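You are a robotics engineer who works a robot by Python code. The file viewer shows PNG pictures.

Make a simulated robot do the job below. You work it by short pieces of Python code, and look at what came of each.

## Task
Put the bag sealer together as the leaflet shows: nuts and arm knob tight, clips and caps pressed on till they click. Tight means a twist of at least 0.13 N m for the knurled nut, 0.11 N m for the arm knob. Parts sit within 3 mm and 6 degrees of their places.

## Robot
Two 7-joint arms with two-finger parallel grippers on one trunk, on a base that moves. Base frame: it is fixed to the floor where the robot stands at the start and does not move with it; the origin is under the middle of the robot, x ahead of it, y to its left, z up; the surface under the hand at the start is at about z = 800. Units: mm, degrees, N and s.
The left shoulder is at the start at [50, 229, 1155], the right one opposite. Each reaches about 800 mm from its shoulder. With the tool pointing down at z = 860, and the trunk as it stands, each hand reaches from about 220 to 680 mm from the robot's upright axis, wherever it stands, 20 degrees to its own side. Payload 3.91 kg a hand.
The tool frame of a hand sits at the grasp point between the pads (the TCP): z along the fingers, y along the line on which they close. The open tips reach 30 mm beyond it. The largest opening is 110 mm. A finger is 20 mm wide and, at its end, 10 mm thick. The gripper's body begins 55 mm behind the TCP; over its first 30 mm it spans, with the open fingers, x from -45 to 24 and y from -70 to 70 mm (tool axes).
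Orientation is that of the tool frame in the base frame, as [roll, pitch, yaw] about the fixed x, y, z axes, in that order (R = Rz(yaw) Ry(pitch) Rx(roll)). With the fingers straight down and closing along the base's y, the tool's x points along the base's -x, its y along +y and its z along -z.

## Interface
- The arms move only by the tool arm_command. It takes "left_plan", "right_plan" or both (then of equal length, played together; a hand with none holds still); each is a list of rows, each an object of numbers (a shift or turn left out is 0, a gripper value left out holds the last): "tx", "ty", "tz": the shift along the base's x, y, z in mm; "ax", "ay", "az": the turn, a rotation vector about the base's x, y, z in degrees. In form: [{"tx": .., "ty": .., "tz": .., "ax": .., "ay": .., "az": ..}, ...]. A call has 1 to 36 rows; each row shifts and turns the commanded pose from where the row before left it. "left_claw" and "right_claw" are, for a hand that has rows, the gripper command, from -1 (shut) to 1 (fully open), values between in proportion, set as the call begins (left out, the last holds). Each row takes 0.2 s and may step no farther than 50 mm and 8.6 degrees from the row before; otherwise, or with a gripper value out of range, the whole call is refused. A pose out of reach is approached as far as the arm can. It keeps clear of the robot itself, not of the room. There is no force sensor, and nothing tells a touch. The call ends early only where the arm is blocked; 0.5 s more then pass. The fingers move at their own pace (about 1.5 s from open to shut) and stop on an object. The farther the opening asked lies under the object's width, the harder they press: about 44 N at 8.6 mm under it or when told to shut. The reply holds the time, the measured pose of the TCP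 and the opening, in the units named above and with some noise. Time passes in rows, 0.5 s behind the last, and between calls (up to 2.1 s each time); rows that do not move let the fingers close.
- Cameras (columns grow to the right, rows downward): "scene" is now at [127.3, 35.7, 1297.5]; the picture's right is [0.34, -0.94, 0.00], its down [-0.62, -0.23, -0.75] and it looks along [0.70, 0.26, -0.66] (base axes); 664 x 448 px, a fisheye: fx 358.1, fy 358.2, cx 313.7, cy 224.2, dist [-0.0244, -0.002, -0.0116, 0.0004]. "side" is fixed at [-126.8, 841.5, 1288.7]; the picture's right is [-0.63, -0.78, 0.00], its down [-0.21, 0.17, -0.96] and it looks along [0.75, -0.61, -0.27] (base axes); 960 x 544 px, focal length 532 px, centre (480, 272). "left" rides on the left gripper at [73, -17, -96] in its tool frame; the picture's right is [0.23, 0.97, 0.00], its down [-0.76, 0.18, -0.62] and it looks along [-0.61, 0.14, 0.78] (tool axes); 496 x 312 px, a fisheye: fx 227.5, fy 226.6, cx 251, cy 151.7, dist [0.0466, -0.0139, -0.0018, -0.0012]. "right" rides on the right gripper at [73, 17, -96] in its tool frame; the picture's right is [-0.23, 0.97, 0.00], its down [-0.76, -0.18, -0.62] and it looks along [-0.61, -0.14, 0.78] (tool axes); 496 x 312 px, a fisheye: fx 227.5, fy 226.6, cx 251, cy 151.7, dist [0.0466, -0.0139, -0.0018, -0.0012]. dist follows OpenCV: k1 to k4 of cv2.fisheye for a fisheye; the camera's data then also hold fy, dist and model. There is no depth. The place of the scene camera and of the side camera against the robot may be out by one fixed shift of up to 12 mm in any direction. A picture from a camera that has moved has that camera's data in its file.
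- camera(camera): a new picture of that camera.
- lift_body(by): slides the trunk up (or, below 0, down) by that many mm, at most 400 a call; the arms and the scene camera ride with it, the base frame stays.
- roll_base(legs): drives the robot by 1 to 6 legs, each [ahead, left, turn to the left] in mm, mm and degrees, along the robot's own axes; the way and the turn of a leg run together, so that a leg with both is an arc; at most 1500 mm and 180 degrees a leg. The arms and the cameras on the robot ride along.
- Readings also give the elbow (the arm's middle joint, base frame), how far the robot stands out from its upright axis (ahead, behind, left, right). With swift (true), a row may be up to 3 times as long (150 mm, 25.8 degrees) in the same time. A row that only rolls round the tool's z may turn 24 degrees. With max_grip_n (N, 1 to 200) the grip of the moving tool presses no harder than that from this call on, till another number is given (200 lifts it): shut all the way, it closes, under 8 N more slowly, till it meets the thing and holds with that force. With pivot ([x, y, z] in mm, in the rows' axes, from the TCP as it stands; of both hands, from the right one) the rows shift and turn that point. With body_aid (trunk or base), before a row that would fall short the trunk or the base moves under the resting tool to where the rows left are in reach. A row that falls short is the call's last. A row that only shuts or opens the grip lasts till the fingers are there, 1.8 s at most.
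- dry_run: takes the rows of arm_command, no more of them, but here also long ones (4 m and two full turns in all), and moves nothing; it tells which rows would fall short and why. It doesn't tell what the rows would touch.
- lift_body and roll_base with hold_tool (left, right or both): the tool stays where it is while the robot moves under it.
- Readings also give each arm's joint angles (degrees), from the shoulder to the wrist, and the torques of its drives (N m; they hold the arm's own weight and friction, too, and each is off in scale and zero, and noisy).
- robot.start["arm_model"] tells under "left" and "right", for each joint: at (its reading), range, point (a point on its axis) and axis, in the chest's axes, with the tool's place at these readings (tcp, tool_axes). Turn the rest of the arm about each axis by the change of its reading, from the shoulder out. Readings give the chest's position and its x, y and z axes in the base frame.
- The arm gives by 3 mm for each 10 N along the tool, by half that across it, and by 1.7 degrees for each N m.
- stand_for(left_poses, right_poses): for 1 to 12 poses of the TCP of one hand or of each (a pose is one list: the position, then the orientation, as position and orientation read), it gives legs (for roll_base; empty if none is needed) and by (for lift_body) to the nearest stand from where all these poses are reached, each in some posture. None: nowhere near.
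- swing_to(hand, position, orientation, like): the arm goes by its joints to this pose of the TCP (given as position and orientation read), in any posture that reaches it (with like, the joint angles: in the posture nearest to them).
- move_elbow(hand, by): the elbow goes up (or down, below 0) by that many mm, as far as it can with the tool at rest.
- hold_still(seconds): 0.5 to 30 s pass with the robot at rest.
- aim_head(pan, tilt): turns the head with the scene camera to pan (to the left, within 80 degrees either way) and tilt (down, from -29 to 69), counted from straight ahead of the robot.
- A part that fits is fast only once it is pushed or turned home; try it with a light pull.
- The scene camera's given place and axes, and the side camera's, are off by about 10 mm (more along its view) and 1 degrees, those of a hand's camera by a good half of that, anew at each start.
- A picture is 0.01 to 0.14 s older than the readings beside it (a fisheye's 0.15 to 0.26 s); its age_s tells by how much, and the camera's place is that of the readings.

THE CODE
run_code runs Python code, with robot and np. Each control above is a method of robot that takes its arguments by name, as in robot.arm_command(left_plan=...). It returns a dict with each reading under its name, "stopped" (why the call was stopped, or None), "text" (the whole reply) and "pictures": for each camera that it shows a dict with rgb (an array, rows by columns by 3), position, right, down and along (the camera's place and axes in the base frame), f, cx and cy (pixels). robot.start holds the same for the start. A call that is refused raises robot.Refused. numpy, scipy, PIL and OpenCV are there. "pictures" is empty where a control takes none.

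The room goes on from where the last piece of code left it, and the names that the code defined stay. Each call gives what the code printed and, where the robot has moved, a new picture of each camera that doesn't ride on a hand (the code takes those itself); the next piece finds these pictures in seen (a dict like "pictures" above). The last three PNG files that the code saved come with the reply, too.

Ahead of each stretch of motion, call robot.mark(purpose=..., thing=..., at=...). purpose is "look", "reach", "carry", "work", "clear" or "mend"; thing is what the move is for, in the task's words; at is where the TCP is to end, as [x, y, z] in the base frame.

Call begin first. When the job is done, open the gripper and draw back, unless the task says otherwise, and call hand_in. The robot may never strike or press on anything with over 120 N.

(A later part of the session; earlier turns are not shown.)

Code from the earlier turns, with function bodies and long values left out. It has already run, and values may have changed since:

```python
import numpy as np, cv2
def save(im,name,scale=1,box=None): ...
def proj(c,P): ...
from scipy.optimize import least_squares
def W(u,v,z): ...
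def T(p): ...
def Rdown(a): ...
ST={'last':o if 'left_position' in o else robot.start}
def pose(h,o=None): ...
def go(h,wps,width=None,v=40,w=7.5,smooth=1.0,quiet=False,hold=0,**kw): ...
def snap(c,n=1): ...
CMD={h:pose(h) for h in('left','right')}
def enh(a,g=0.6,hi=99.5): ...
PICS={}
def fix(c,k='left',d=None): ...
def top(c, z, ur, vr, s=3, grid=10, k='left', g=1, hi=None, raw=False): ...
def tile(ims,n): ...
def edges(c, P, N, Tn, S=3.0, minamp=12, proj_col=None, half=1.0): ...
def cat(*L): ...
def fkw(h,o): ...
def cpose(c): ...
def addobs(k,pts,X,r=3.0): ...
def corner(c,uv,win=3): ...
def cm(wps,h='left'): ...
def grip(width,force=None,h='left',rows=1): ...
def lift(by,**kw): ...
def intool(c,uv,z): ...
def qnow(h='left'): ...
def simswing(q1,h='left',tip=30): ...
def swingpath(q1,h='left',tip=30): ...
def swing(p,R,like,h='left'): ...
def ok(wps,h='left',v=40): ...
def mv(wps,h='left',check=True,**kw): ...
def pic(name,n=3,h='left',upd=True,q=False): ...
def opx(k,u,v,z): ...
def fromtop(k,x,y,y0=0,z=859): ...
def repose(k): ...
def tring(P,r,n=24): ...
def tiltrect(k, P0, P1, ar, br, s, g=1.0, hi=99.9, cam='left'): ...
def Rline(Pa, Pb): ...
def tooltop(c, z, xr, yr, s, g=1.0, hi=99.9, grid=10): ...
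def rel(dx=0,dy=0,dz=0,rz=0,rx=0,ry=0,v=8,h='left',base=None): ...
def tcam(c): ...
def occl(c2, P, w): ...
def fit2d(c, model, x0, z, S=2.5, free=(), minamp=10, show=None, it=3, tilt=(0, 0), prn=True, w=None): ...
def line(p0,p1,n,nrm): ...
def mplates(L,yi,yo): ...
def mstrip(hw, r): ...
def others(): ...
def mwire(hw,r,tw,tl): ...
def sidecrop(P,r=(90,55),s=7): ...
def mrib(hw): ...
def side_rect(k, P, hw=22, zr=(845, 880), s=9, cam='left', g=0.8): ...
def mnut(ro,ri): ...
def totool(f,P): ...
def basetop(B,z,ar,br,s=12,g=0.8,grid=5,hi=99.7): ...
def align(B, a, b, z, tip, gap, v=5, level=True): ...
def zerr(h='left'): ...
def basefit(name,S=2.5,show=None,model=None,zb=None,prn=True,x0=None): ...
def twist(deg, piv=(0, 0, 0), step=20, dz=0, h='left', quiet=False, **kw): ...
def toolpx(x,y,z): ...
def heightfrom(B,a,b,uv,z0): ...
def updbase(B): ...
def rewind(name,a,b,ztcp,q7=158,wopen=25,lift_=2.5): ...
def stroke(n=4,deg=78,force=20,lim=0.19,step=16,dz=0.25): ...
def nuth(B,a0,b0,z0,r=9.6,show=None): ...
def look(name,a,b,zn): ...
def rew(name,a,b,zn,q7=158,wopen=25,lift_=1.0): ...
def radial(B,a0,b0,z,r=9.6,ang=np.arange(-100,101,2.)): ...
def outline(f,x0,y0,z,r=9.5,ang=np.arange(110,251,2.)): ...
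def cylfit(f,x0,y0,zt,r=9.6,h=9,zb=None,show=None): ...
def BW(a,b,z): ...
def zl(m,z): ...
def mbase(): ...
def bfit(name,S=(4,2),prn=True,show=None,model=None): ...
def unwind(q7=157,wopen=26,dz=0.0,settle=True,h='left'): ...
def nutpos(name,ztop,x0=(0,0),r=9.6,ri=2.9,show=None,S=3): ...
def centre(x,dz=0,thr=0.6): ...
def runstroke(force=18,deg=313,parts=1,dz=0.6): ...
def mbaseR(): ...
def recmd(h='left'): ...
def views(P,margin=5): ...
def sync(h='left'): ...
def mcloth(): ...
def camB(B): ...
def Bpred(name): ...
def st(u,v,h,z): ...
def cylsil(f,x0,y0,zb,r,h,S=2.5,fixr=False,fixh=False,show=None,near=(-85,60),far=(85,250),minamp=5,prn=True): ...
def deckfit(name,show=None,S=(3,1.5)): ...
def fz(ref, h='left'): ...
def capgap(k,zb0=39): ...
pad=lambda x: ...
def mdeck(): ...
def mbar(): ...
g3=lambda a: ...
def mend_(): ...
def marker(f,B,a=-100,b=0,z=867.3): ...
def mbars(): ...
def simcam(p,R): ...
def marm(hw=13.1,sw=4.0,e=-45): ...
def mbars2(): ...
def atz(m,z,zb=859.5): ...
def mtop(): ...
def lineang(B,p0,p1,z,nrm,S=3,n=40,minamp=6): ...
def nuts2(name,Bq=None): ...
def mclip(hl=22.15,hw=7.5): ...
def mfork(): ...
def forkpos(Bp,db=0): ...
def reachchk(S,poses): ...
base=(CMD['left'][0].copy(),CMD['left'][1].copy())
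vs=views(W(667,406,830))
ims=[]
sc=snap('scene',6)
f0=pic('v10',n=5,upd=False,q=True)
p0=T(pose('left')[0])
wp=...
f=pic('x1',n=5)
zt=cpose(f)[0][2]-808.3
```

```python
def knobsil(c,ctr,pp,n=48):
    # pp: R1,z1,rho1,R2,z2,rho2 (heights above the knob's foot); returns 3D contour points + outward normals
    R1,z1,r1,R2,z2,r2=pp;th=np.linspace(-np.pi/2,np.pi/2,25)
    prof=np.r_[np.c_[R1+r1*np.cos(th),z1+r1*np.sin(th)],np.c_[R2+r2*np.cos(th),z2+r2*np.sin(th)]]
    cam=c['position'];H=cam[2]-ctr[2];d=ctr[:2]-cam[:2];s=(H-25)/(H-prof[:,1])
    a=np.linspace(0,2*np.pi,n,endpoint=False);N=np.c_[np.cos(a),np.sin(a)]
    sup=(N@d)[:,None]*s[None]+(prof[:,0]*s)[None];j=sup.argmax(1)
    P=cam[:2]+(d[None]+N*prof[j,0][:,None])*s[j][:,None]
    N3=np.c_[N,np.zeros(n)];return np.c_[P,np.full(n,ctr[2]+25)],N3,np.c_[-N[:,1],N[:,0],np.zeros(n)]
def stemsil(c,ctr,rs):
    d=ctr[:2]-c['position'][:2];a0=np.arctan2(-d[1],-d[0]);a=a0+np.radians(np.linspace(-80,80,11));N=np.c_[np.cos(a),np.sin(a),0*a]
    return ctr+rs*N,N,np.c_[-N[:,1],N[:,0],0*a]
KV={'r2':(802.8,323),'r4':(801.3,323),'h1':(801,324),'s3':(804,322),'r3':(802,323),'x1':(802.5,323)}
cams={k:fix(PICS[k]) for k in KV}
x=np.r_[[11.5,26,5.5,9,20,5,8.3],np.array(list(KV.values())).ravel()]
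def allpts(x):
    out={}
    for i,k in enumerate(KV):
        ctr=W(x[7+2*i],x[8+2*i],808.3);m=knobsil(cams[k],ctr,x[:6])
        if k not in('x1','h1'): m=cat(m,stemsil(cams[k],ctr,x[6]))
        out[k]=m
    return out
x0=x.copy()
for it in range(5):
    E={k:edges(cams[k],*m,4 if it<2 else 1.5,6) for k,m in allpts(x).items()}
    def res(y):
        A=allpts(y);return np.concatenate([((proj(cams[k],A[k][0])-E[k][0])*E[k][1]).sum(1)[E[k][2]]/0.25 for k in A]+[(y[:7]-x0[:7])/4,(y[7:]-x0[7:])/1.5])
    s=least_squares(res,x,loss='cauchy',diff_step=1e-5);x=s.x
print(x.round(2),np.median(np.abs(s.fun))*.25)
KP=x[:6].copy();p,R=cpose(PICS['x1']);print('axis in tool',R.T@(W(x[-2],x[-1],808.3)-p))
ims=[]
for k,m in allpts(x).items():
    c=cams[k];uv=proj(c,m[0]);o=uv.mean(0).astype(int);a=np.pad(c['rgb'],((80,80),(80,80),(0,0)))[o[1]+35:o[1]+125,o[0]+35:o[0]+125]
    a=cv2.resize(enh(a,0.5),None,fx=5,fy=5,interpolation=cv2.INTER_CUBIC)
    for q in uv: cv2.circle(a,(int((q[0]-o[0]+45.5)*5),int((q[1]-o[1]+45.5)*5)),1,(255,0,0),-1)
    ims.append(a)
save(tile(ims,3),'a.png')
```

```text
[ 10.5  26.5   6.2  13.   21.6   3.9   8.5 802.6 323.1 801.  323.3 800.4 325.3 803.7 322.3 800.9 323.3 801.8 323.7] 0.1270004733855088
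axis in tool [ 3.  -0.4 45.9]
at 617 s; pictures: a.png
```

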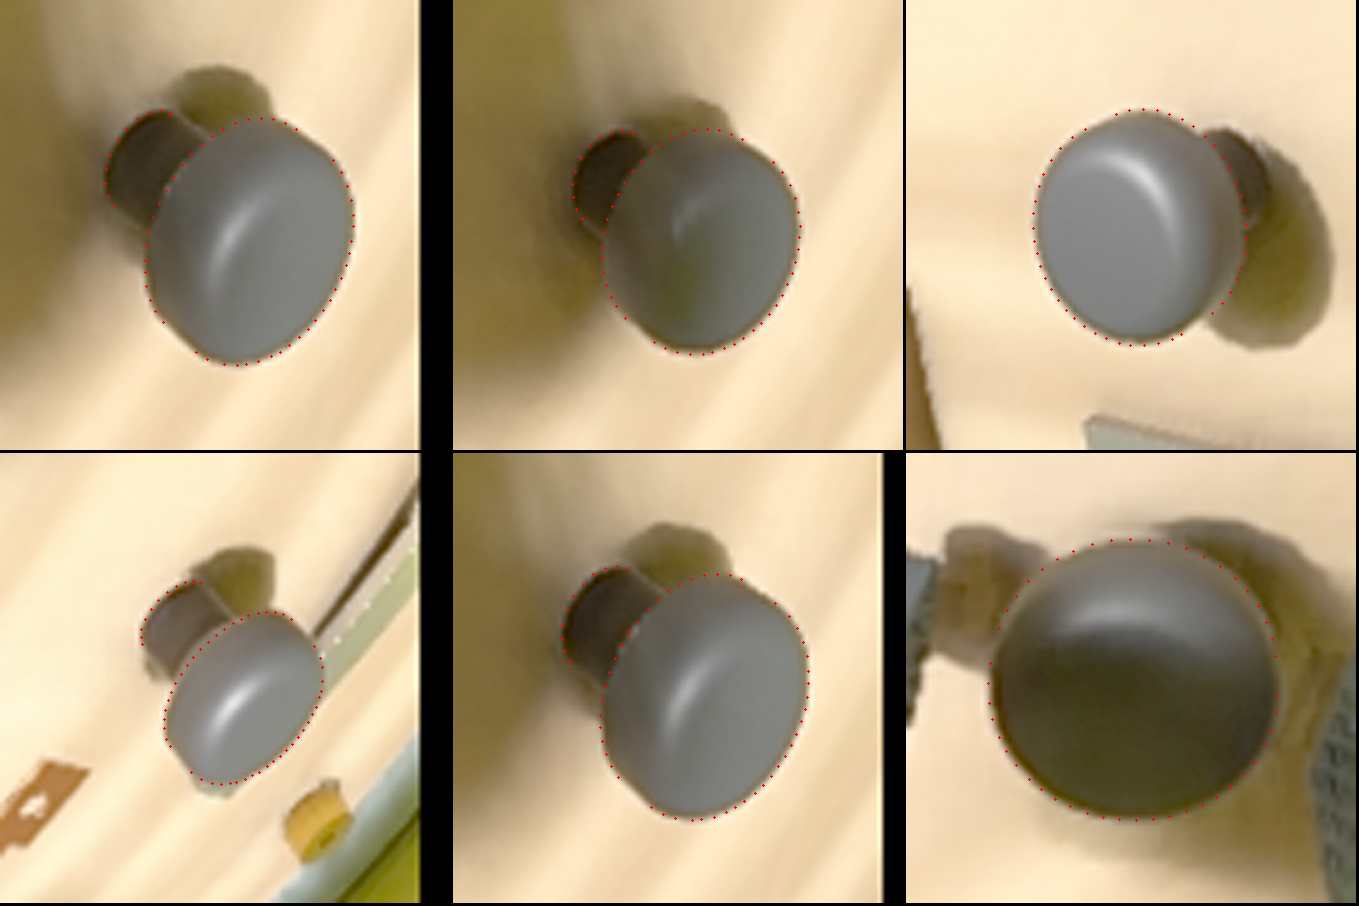

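```python
def knobpos(name,zf,x0=(0,0),S=3):
    f=PICS[name];c=dict(tcam(f));M=np.diag([1.,-1,-1])
    for k in('position','right','down','along'): c[k]=M@c[k]
    x=np.array([x0[0],-x0[1]],float);put=lambda y:knobsil(c,np.array([y[0],y[1],-zf]),KP)
    for it in range(3):
        P,N,Tn=put(x);Mm,n2,okk,off=edges(c,P,N,Tn,S if it==0 else 1.3,5)
        if f['w']<38: okk&=np.abs(N[:,1])<0.72
        s=least_squares(lambda y:((proj(c,put(y)[0])-Mm)*n2).sum(1)[okk]/0.25,x,loss='cauchy');x=s.x
    print(f'  [{name}] knob',np.round([x[0],-x[1]],2).tolist(),'n',okk.sum(),'med',round(np.median(np.abs(s.fun))*.25,2));return np.array([x[0],-x[1]])
xk=knobpos('x1',45.9,(3,-0.4))
go('left',[rel(xk[0],xk[1],0)],quiet=True)
go('left',[],width=0,hold=1,max_grip_n=22)
f=pic('x2',n=5);ZK=cpose(f)[0][2]-808.3;print(ZK);xk=knobpos('x2',ZK)
sync()
pg=T(BW(111,0.5,0));print(pg)
robot.mark(purpose='carry',thing='arm knob',at=[float(x) for x in BW(111,0.5,941)])
p0=T(pose('left')[0])
wp=[(W(p0[0],p0[1],872),None,15),(W(770,305,895),Rdown(132),30),(W(680,215,910),Rdown(165),40),(W(625,40,970),Rdown(222),40),(W(pg[0]+1,pg[1]+2,977),Rdown(242),20)]
mv(wp,hold=4,w=8.3)
f=pic('x3',n=6);Bp=Bpred('x3');xk=knobpos('x3',ZK)
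save(enh(f['rgb'],0.7),'a.png',scale=2)
save(tile([basetop(Bp,892.2,(60,145),(-25,25),12,grid=5,g=0.9),basetop(Bp,904.3,(60,145),(-25,25),12,grid=5,g=0.9)],1),'b.png');print(camB(Bp))
```

```text
[x1] knob [2.89, -0.34] n 46 med 0.14
t=618.5 uvz=[801.2 325.3 854.1] err=[ 1.3 -0.8 -0.2] rerr=[-0.08, -0.05, -0.1] yaw=121.90 w=32.5 q=[63.9, 100.7, -74.4, 74.2, 97.4, -81.5, -38.0] elb=[ 513.8  407.9 1085.1] tq=[3.25, 8.87, 5.19, -0.87, -0.02, -0.04, -0.05] stop=None
[x2] uvz=[801.33, 324.65, 853.16] yaw=122.00 lean(u,v)=[-0.01, -0.03] off=[ 1.5 -1.4 -1.1] cam-read=[ 0.  -0.2 -2.1]
44.86014836620893
  [x2] knob [0.05, -0.38] n 23 med 0.1
[605.5 -34.6   0. ]
t=623.2 uvz=[606.3 -31.5 974.9] err=[ 0.1  0.3 -1.9] rerr=[-0.09, -0.18, 0.0] yaw=-118.00 w=32.5 q=[84.9, 64.4, -65.3, 113.0, 95.9, -109.2, 157.6] elb=[ 613.9  251.3 1064.6] tq=[9.83, 1.35, 5.1, -0.29, 0.03, -0.03, -0.03] stop=None
[x3] uvz=[606.88, -32.28, 975.64] yaw=-117.92 lean(u,v)=[0.12, -0.12] off=[ 0.7 -0.5 -1.2] cam-read=[ 0.9 -0.5  1.3]
  [x3] knob [-0.05, -0.52] n 26 med 0.19
[  48.9  -17.  1071.4]
at 623 s; pictures: scene, side, a.png, b.png
```

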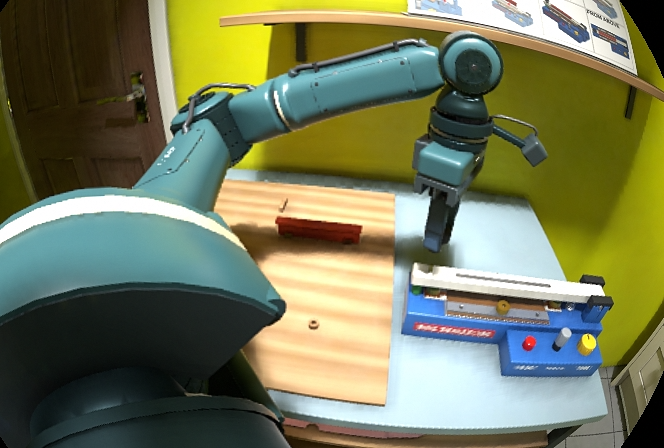

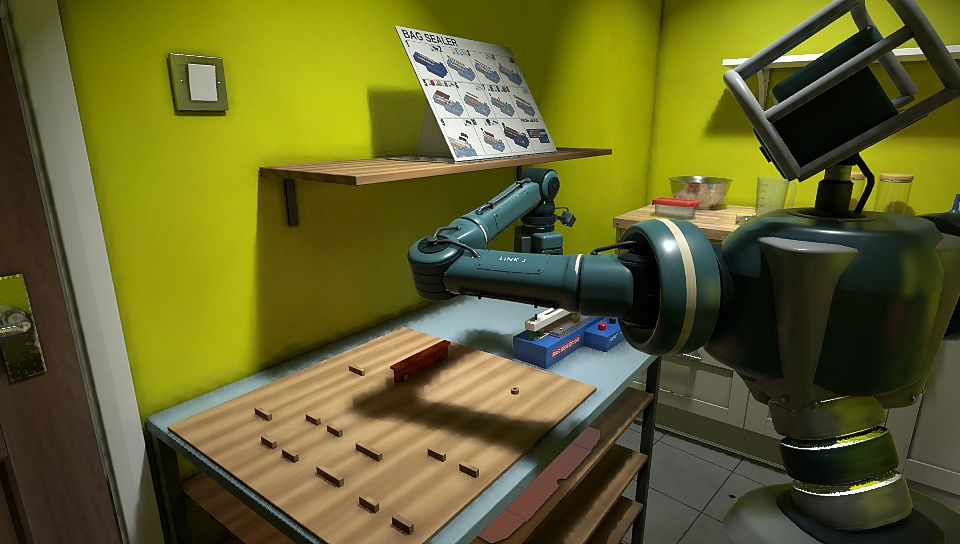

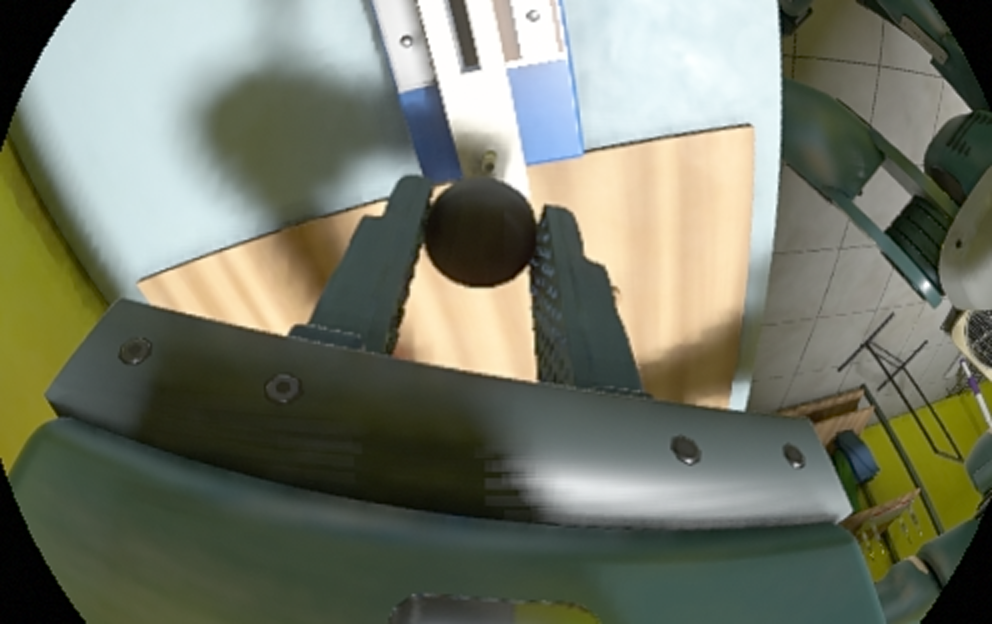

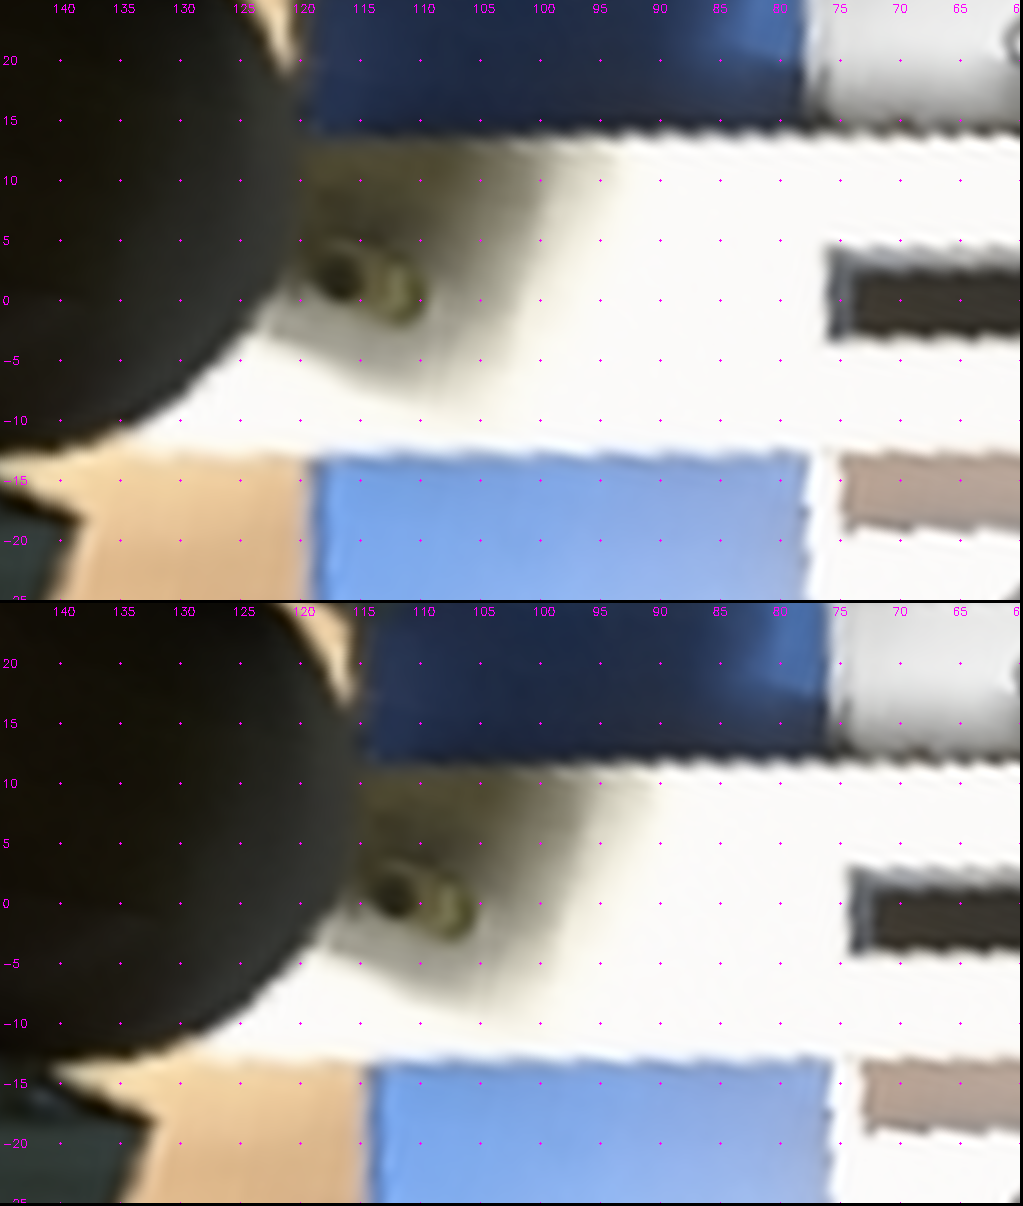

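```python
def marmtop(): return cat(line((45,13.1),(105,13.1),20,(0,1)),line((45,-13.1),(105,-13.1),20,(0,-1)),line((45,4),(73,4),10,(0,-1)),line((45,-4),(73,-4),10,(0,1)),line((76,-2.8),(76,2.8),8,(-1,0)))
ZK=45.3;xk=knobpos('x3',ZK)
B3=basefit('x3',S=2,model=marmtop,zb=892.2);t=Bp(112.25,0.55,904.3);d3=t-B3(112.15,0,904.3);print(t,d3)
go('left',[rel(t[0]-xk[0],t[1]-xk[1],22,v=11)],hold=4)
f=pic('x4',n=5);B4=basefit('x4',S=2.5,model=marmtop,zb=892.2);t=B4(112.15,0,904.3)+d3;print(t);xk=knobpos('x4',ZK)
save(tile([basetop(B3,892.2,(40,145),(-25,25),10,grid=5,g=0.9),basetop(B4,892.2,(40,145),(-25,25),10,grid=5,g=0.9)],1),'b.png')
```

```text
[x3] knob [-0.31, -0.37] n 26 med 0.07
fit [103.05, -46.5, 154.96] +- [0.09, 0.17, 0.13] n 55 med px 0.13
  [x3] base centre [599.9, -145.28, 855.2] turn vs table 2.88
[ 1.5  0.8 71.3] [ 0.  -0.1  0. ]
t=624.9 uvz=[602.9 -33.1 955.4] err=[-1.4 -0.3  0.6] rerr=[-0.09, -0.18, 0.0] yaw=-118.00 w=32.5 q=[82.4, 65.1, -66.2, 114.6, 94.0, -106.5, 157.9] elb=[ 613.7  256.1 1059.3] tq=[9.87, 1.74, 4.94, -0.13, 0.02, -0.01, -0.04] stop=None
[x4] uvz=[603.54, -34.32, 954.98] yaw=-117.97 lean(u,v)=[0.17, -0.16] off=[-0.8 -1.6  0.2] cam-read=[ 0.9 -1.5 -1. ]
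fit [100.78, -49.12, 154.8] +- [0.08, 0.12, 0.1] n 64 med px 0.21
  [x4] base centre [599.84, -146.54, 855.2] turn vs table 2.77
[-0.7 -1.5 50.7]
  [x4] knob [-0.28, -0.4] n 24 med 0.14
at 625 s; pictures: scene, side, b.png
```

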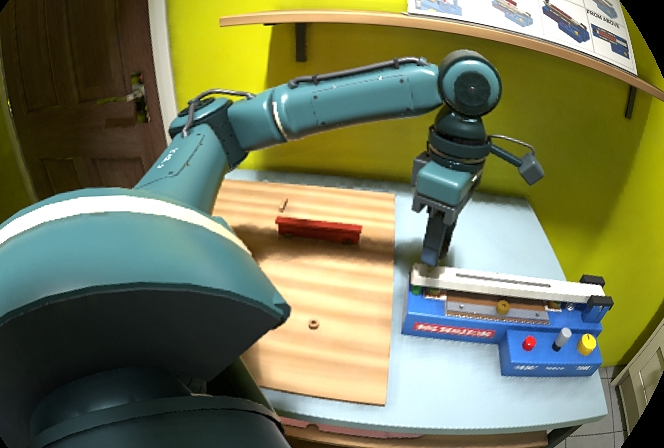

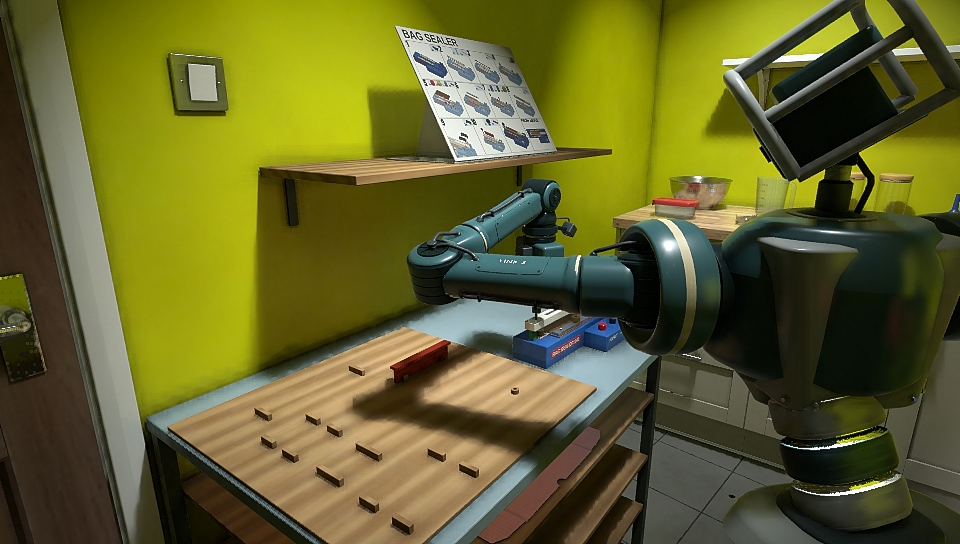

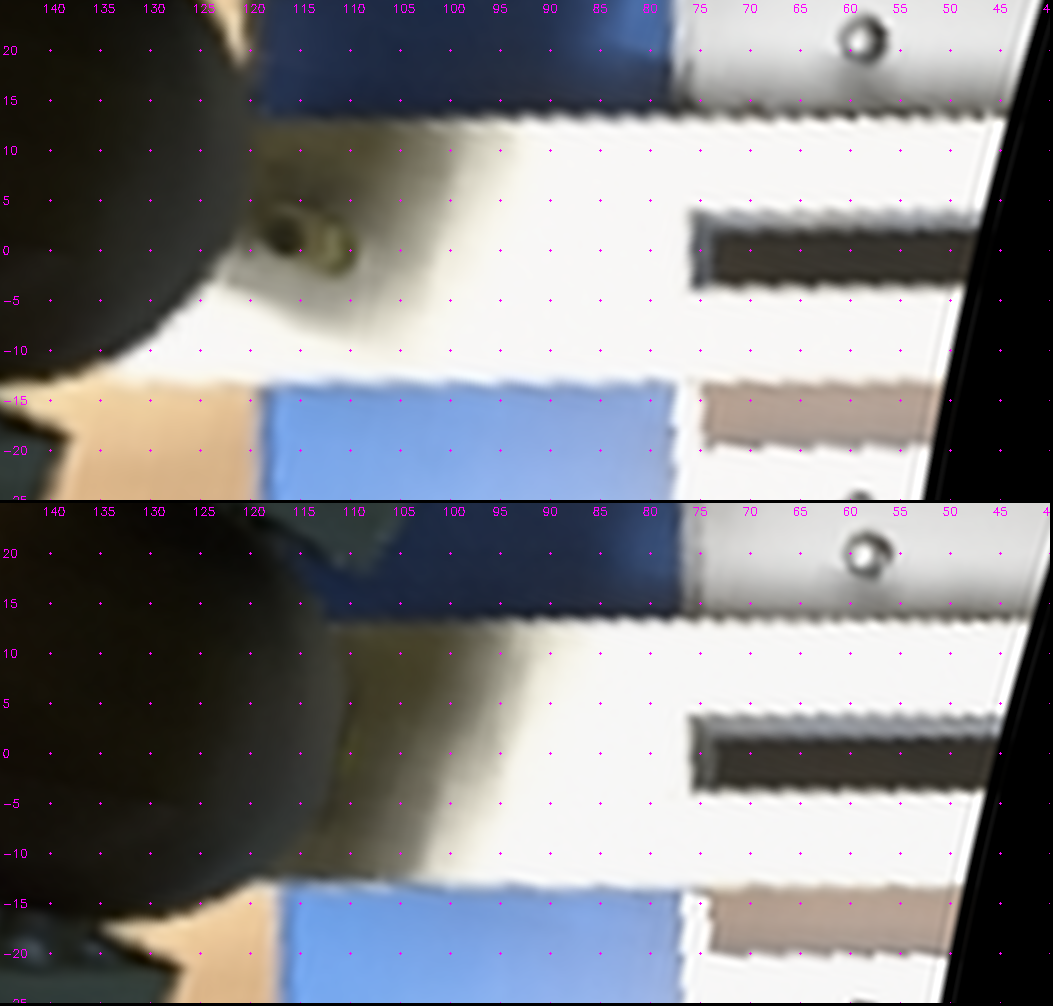

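```python
ref=ST['last']['left_joint torques'];z0=zerr()
go('left',[rel(-0.4,-1.05,2.5),rel(-0.4,-1.05,10.5,v=6)],hold=2)
F=fz(ref);print(F,zerr()-z0)
if F[2]<2 and zerr()-z0<1.2:
    go('left',[rel(0,0,5,v=6)],hold=2);print(fz(ref),zerr()-z0)
```

```text
t=626.0 uvz=[603.4 -33.1 944.6] err=[-2.1 -0.2  0.3] rerr=[-0.18, -0.13, 0.0] yaw=-118.00 w=32.5 q=[81.1, 65.5, -66.7, 115.1, 93.0, -105.1, 157.6] elb=[ 611.   256.1 1054. ] tq=[9.7, 2.45, 5.05, 0.2, 0.15, -0.3, -0.03] stop=None
[ 0.7 -1.8 -0.7] -0.2999999999999545
t=626.7 uvz=[604.5 -33.3 941.4] err=[-0.9 -0.4  2.1] rerr=[-0.18, -0.13, -0.1] yaw=-118.10 w=32.5 q=[80.6, 65.7, -66.8, 115.0, 92.7, -104.6, 157.3] elb=[ 612.   260.8 1054.3] tq=[8.0, 3.35, 3.48, -0.02, -0.21, -1.04, -0.04] stop=None
[-1.1 -5.2  3.8] 1.5
at 627 s; pictures: scene, side
```

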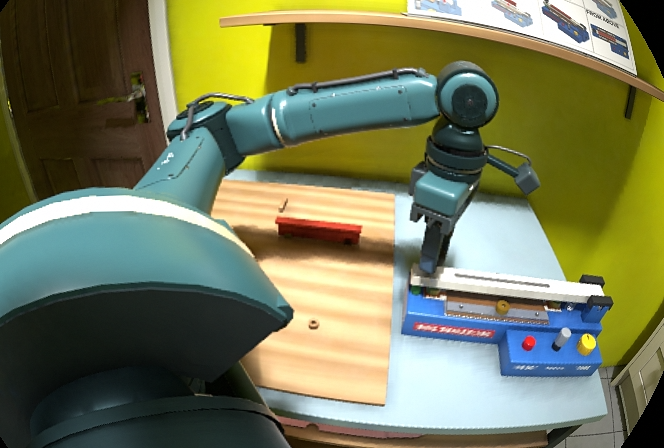

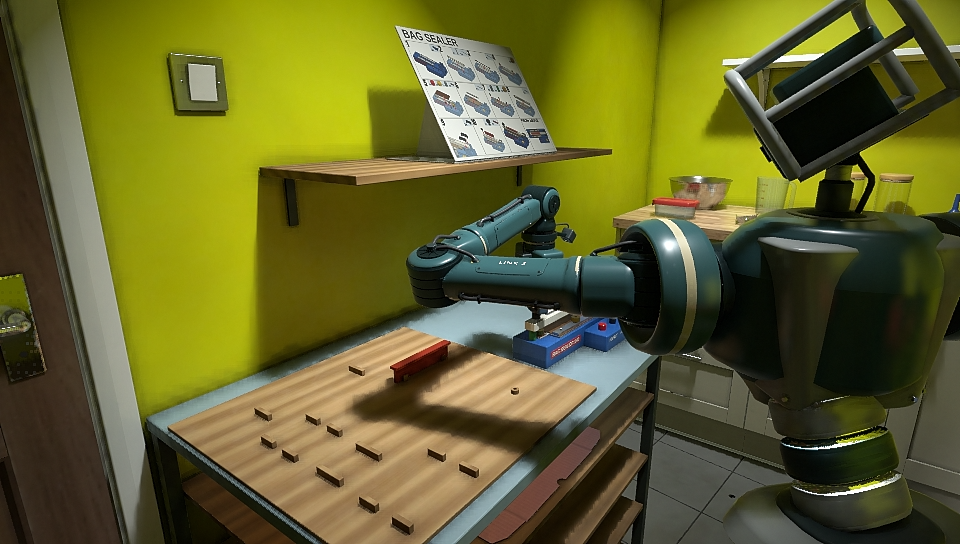

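```python
robot.mark(purpose='work',thing='arm knob',at=[float(x) for x in W(604.5,-34,937.5)])
p,R=CMD['left']
go('left',[(p+W(-0.15,-0.8,0),R,5)],quiet=True)
twist(158,piv=(-0.3,-0.4,0),step=23,dz=0.3);print(fz(ref))
twist(158,piv=(-0.3,-0.4,0),step=23,dz=0.3);print(fz(ref))
```

```text
twist 158: t=628.9 J7=-0.2 tq567=[0.14, 1.4, -0.07] err=[-1.6  1.6  2.7] z=941.7 yawerr=0.50 w=32.5
[1.4 7.7 6.6]
twist 158: t=630.6 J7=-157.9 tq567=[0.56, -0.75, -0.09] err=[-1.3 -0.6  2.6] z=941.3 yawerr=0.70 w=32.5
[ 3.5 -3.9  4.9]
at 631 s; pictures: scene, side
```

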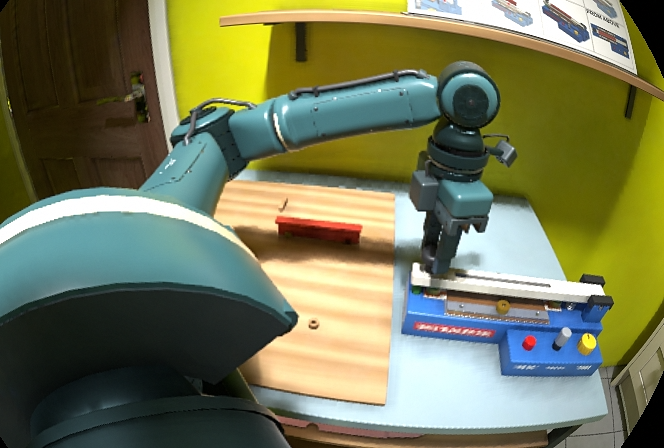

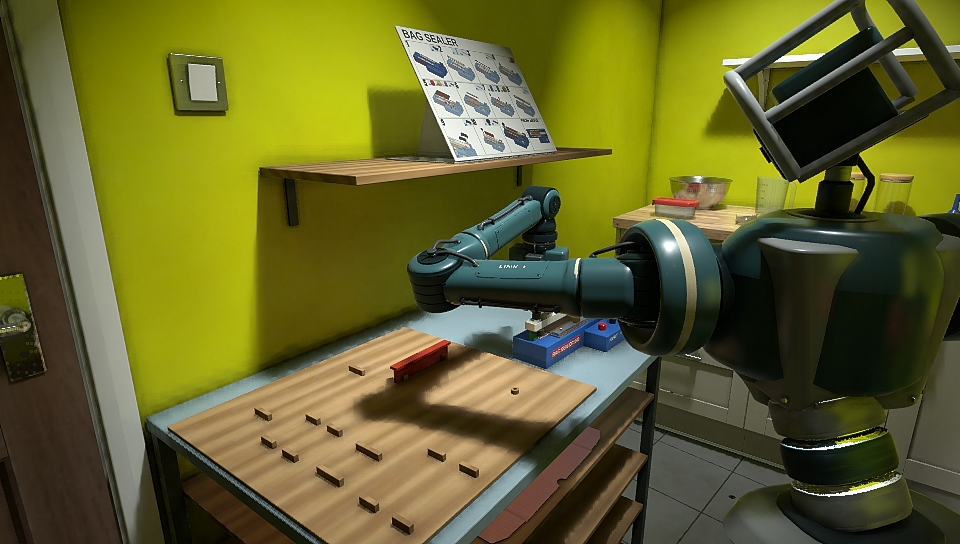

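```python
def knobh(name,zfoot):
    f=PICS[name];B=basefit(name,S=2.5,model=marmtop,zb=892.2,prn=False);t=B(112.15,0,zfoot)
    xk=knobpos(name,t[2],t[:2]);c=tcam(f)['position'];d=np.array([c[0]-xk[0],c[1]-xk[1]]);Hh=t[2]-24-c[2]
    s=(t[:2]-xk)@d/(d@d);dz=s*Hh
    print('  stud in tool',t.round(2).tolist(),'foot z',round(zfoot+dz,2),'resid',(t[:2]-xk-s*d).round(2).tolist(),'tcp',pose('left')[0][2]);return t,zfoot+dz
unwind(q7=158,wopen=42)
f=pic('x5',n=5,upd=False);t,zf=knobh('x5',895.8)
save(enh(f['rgb'],0.7),'a.png',scale=3,box=(120,0,370,190))
```

```text
[x5] uvz=[604.51, -34.51, 938.73] yaw=-117.87 lean(u,v)=[-0.07, 0.07] off=[-1.  -0.5  0. ] cam-read=[ 0.3  0.2 -0.1]
  [x5] base centre [599.02, -145.34, 855.2] turn vs table 2.92
  [x5] knob [-0.61, 0.18] n 45 med 0.13
  stud in tool [-1.12, 0.29, 42.94] foot z 894.92 resid [0.0, 0.03] tcp 938.7
at 635 s; pictures: scene, side, a.png
```

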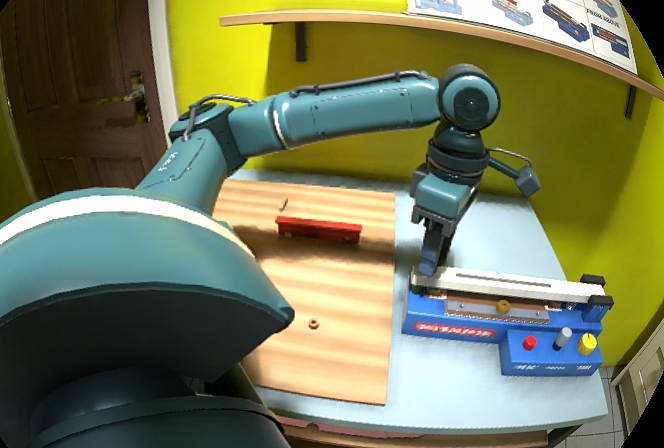

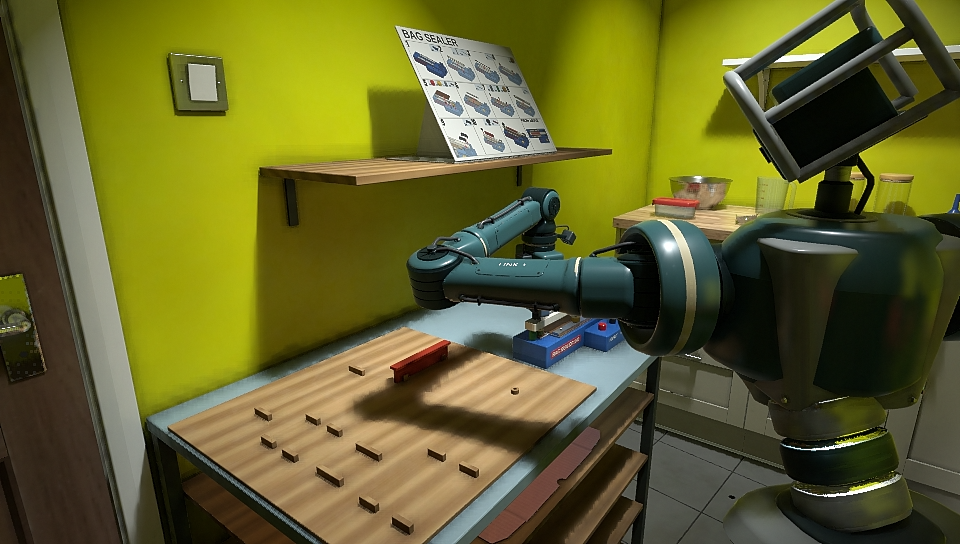

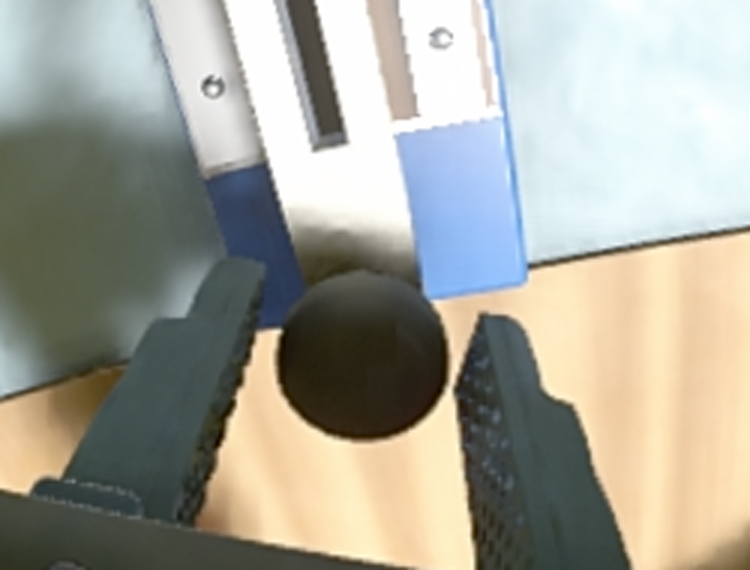

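```python
def kstroke(force=16,parts=2):
    go('left',[],width=0,hold=1,max_grip_n=force,quiet=True);print('  grip w',ST['last']['left_width'])
    for i in range(parts):
        tq=twist(316/parts,step=23,dz=0.8/parts,piv=(0,-0.3,0))
        if tq<-0.19: return True
    print('  F',fz(ref));return False
centre((t[0],t[1]+0.3),dz=0)
done=kstroke()
if not done:
    unwind(q7=158,wopen=42)
    f=pic('x6',n=5,upd=False,q=True);t,zf=knobh('x6',894.2)
    centre((t[0],t[1]+0.3),dz=0)
    done=kstroke()
print(done)
```

```text
grip w 32.7
twist 158.0: t=638.5 J7=-0.7 tq567=[-0.18, 0.63, -0.07] err=[-1.   0.1 -0.9] z=937.4 yawerr=-0.00 w=32.7
twist 158.0: t=640.3 J7=-159.0 tq567=[0.08, -0.31, -0.06] err=[-1.9 -0.9  0.1] z=938.0 yawerr=-0.20 w=32.7
  F [ 0.1 -2.   0.6]
  [x6] base centre [598.57, -146.11, 855.2] turn vs table 3.03
  [x6] knob [1.22, -0.37] n 42 med 0.14
  stud in tool [0.88, -0.11, 43.54] foot z 893.55 resid [0.03, 0.2] tcp 937.3
  grip w 32.6
twist 158.0: t=648.3 J7=0.5 tq567=[0.18, 0.89, -0.04] err=[-0.3  1.  -0.2] z=937.3 yawerr=0.20 w=32.6
twist 158.0: t=650.4 J7=-157.6 tq567=[-0.15, 0.68, -0.07] err=[-2.1  0.5  0.2] z=937.3 yawerr=-0.20 w=32.6
  F [-0.4  3.7  2.5]
False
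at 650 s; pictures: scene, side
```

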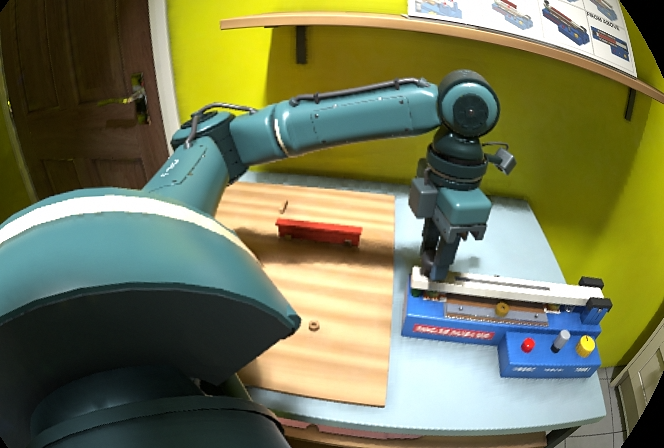

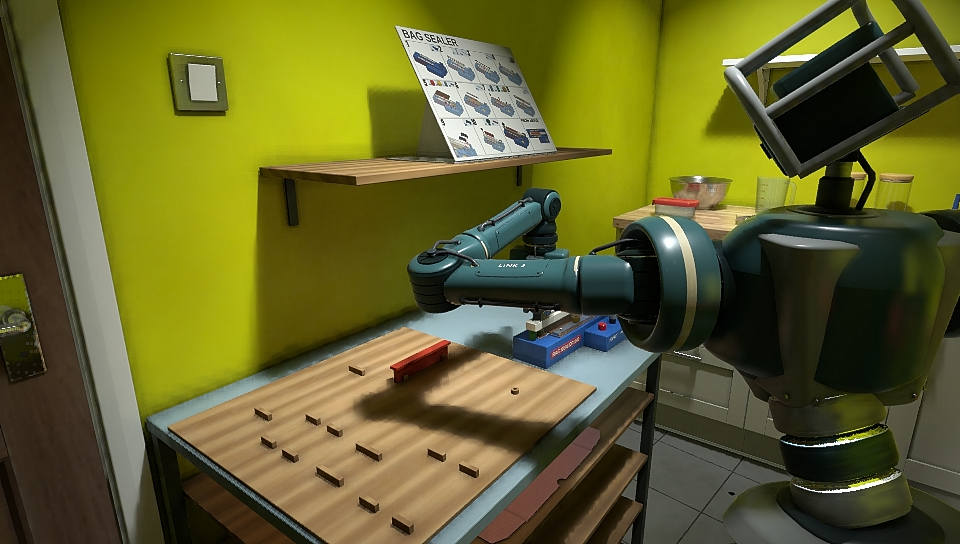

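```python
unwind(q7=158,wopen=42)
f=pic('x7',n=5,upd=False,q=True);t,zf=knobh('x7',893.0)
centre((t[0],t[1]+0.3),dz=0)
go('left',[],width=0,hold=1,max_grip_n=17,quiet=True);print('  grip w',ST['last']['left_width'])
tot=0
for d in (92,69,69,46,40):
    tq=twist(d,step=23,dz=0.0025*d,piv=(0,-0.3,0));tot+=d
    if tq<-0.17: break
print(tot)
```

```text
[x7] base centre [598.01, -146.68, 855.2] turn vs table 2.9
  [x7] knob [0.45, 0.0] n 45 med 0.15
  stud in tool [0.58, 0.05, 43.82] foot z 893.21 resid [0.01, 0.06] tcp 936.9
  grip w 32.2
twist 92: t=657.3 J7=66.0 tq567=[-0.46, 1.36, -0.07] err=[-2.1  2.  -0.5] z=936.4 yawerr=-0.00 w=32.2
twist 69: t=658.2 J7=-2.9 tq567=[-0.32, 1.93, -0.09] err=[-1.2  3.3 -1.7] z=935.0 yawerr=0.10 w=32.2
twist 69: t=659.3 J7=-72.4 tq567=[0.22, 0.84, -0.03] err=[ 0.8  1.9 -1.3] z=935.2 yawerr=-0.20 w=32.2
twist 46: t=660.2 J7=-117.8 tq567=[0.52, 0.02, 0.03] err=[-1.1  1.4 -0.5] z=935.9 yawerr=0.10 w=32.2
twist 40: t=661.1 J7=-158.2 tq567=[0.11, 0.33, -0.05] err=[-1.4  1.6 -1.9] z=934.4 yawerr=-0.20 w=32.2
316
at 661 s; pictures: scene, side
```

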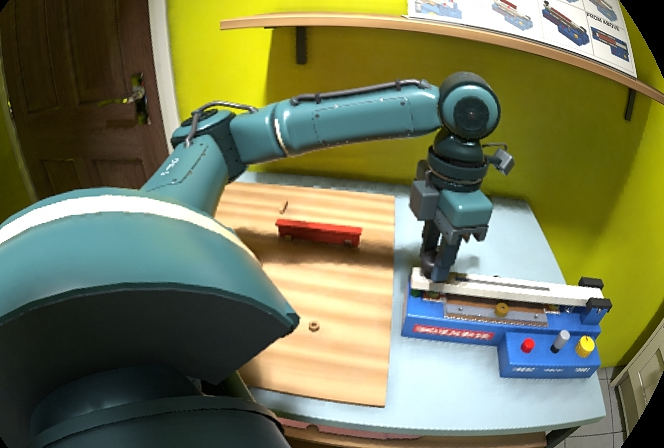

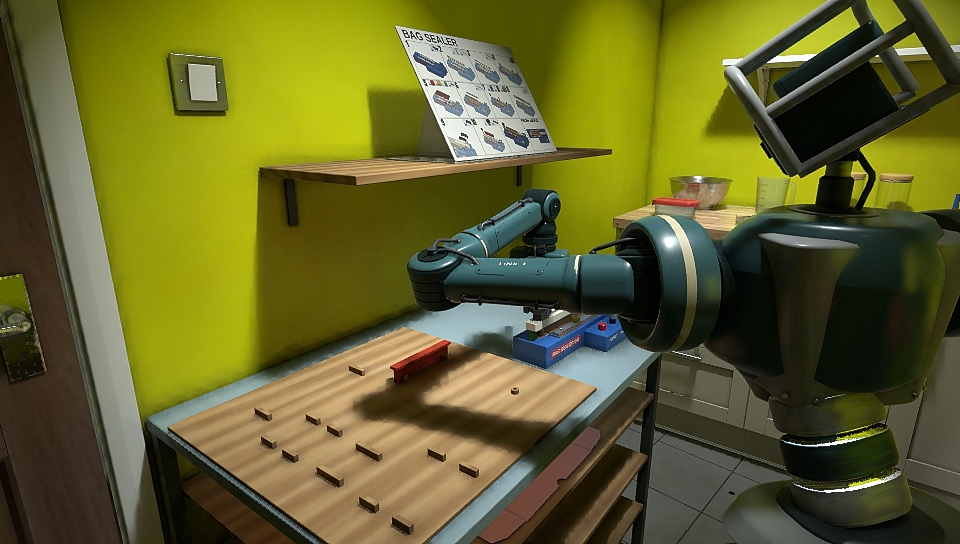

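```python
unwind(q7=158,wopen=42)
f=pic('x8',n=5,upd=False,q=True);t,zf=knobh('x8',892.3)
p,R=CMD['left'];dv=R.T@W(0,0.6,0)
centre((t[0]+dv[0],t[1]+0.3+dv[1]),dz=0)
go('left',[],width=0,hold=1,max_grip_n=17,quiet=True);print('  grip w',ST['last']['left_width'])
tot=0
for d in (138,46,35,35,35,27):
    tq=twist(d,step=23,dz=0.0025*d,piv=(0,-0.3,0));tot+=d
    if tq<-0.17: break
print(tot)
```

```text
[x8] base centre [598.32, -146.72, 855.2] turn vs table 2.8
  [x8] knob [-0.45, 0.01] n 46 med 0.15
  stud in tool [-0.33, 0.01, 42.63] foot z 892.5 resid [0.0, 0.01] tcp 935.3
  grip w 32.9
twist 138: t=668.4 J7=20.1 tq567=[-0.14, -0.08, -0.06] err=[-1.5 -0.3 -2.2] z=933.8 yawerr=0.10 w=32.5
twist 46: t=669.2 J7=-25.1 tq567=[0.06, 0.21, -0.33] err=[-0.3 -2.  -1.4] z=934.5 yawerr=0.60 w=32.3
184
at 669 s; pictures: scene, side
```

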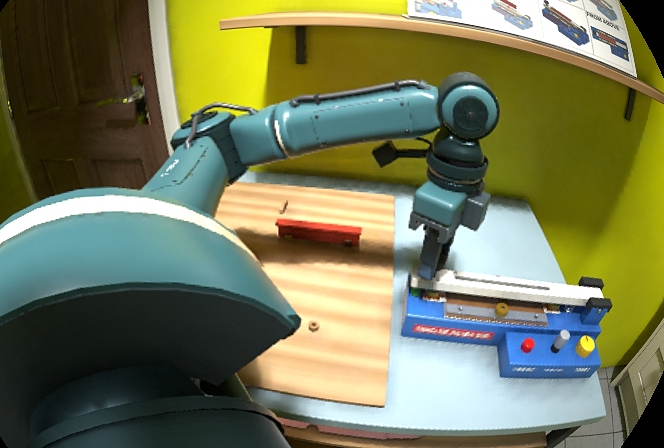

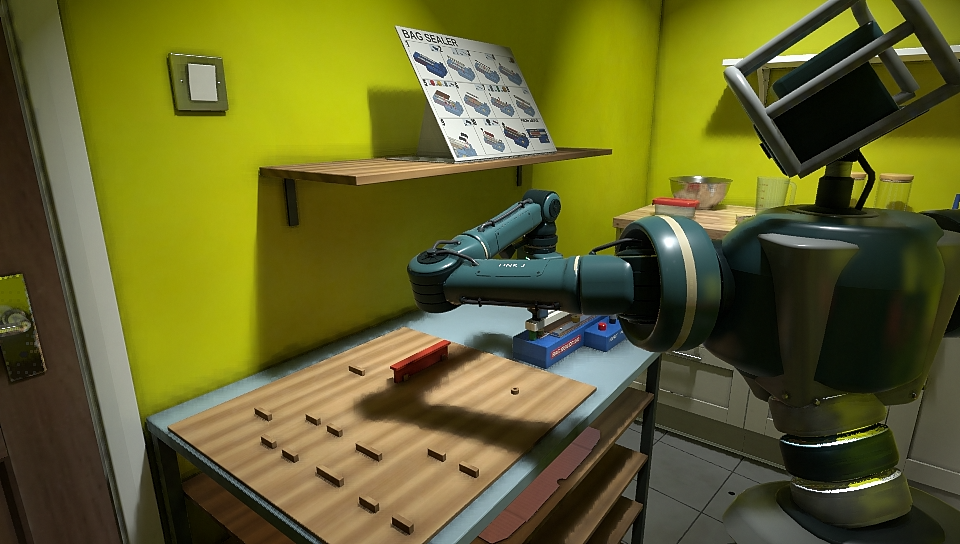

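```python
robot.mark(purpose='clear',thing='arm knob',at=[float(x) for x in W(604,-34,962)])
go('left',[],width=44,hold=2,quiet=True)
f0=pic('x9',n=5,upd=False)
sync();p0=T(pose('left')[0])
robot.mark(purpose='reach',thing='red bar',at=[float(x) for x in W(757.2,181.5,866.3)])
R0=Rdown(90)
wp=[(W(p0[0],p0[1],961),None,16),(W(640,40,950),Rdown(68),35),(W(688,115,903),Rdown(80),40),(W(751,175,886),R0,35),(W(757.2,181.5,879),R0,15),(W(757.2,181.5,867),R0,10)]
mv(wp,hold=3)
f=pic('y1',n=5);zt=cpose(f)[0][2]-841.6
save(tile([enh(f0['rgb'],0.7),enh(f['rgb'],0.7)],1),'a.png',scale=2)
save(tile([tooltop(f,zt,(-65,65),(-25,25),9,g=0.8,grid=5),tooltop(f,zt+33.3,(-65,65),(-25,25),9,g=0.8,grid=5)],1),'b.png');print(zt)
```

```text
[x9] uvz=[604.05, -35.61, 934.38] yaw=58.96 lean(u,v)=[-0.06, 0.21] off=[-0.6 -1.9 -1.5] cam-read=[-0.5  1.4 -0. ]
t=673.4 uvz=[755.4 186.9 867.9] err=[-1.5  4.6  1.1] rerr=[-0.1, 0.1, 0.2] yaw=90.20 w=44.5 q=[62.6, 95.1, -65.9, 94.7, 92.1, -86.7, -43.3] elb=[ 536.5  387.2 1073. ] tq=[5.88, 7.59, 5.91, -0.64, -0.03, -0.16, -0.04] stop=None
[y1] uvz=[755.76, 185.6, 867.83] yaw=90.31 lean(u,v)=[-0.03, 0.03] off=[-1.1  3.3  1. ] cam-read=[ 0.4 -1.6 -0.3]
26.225209238674665
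at 673 s; pictures: scene, side, a.png, b.png
```

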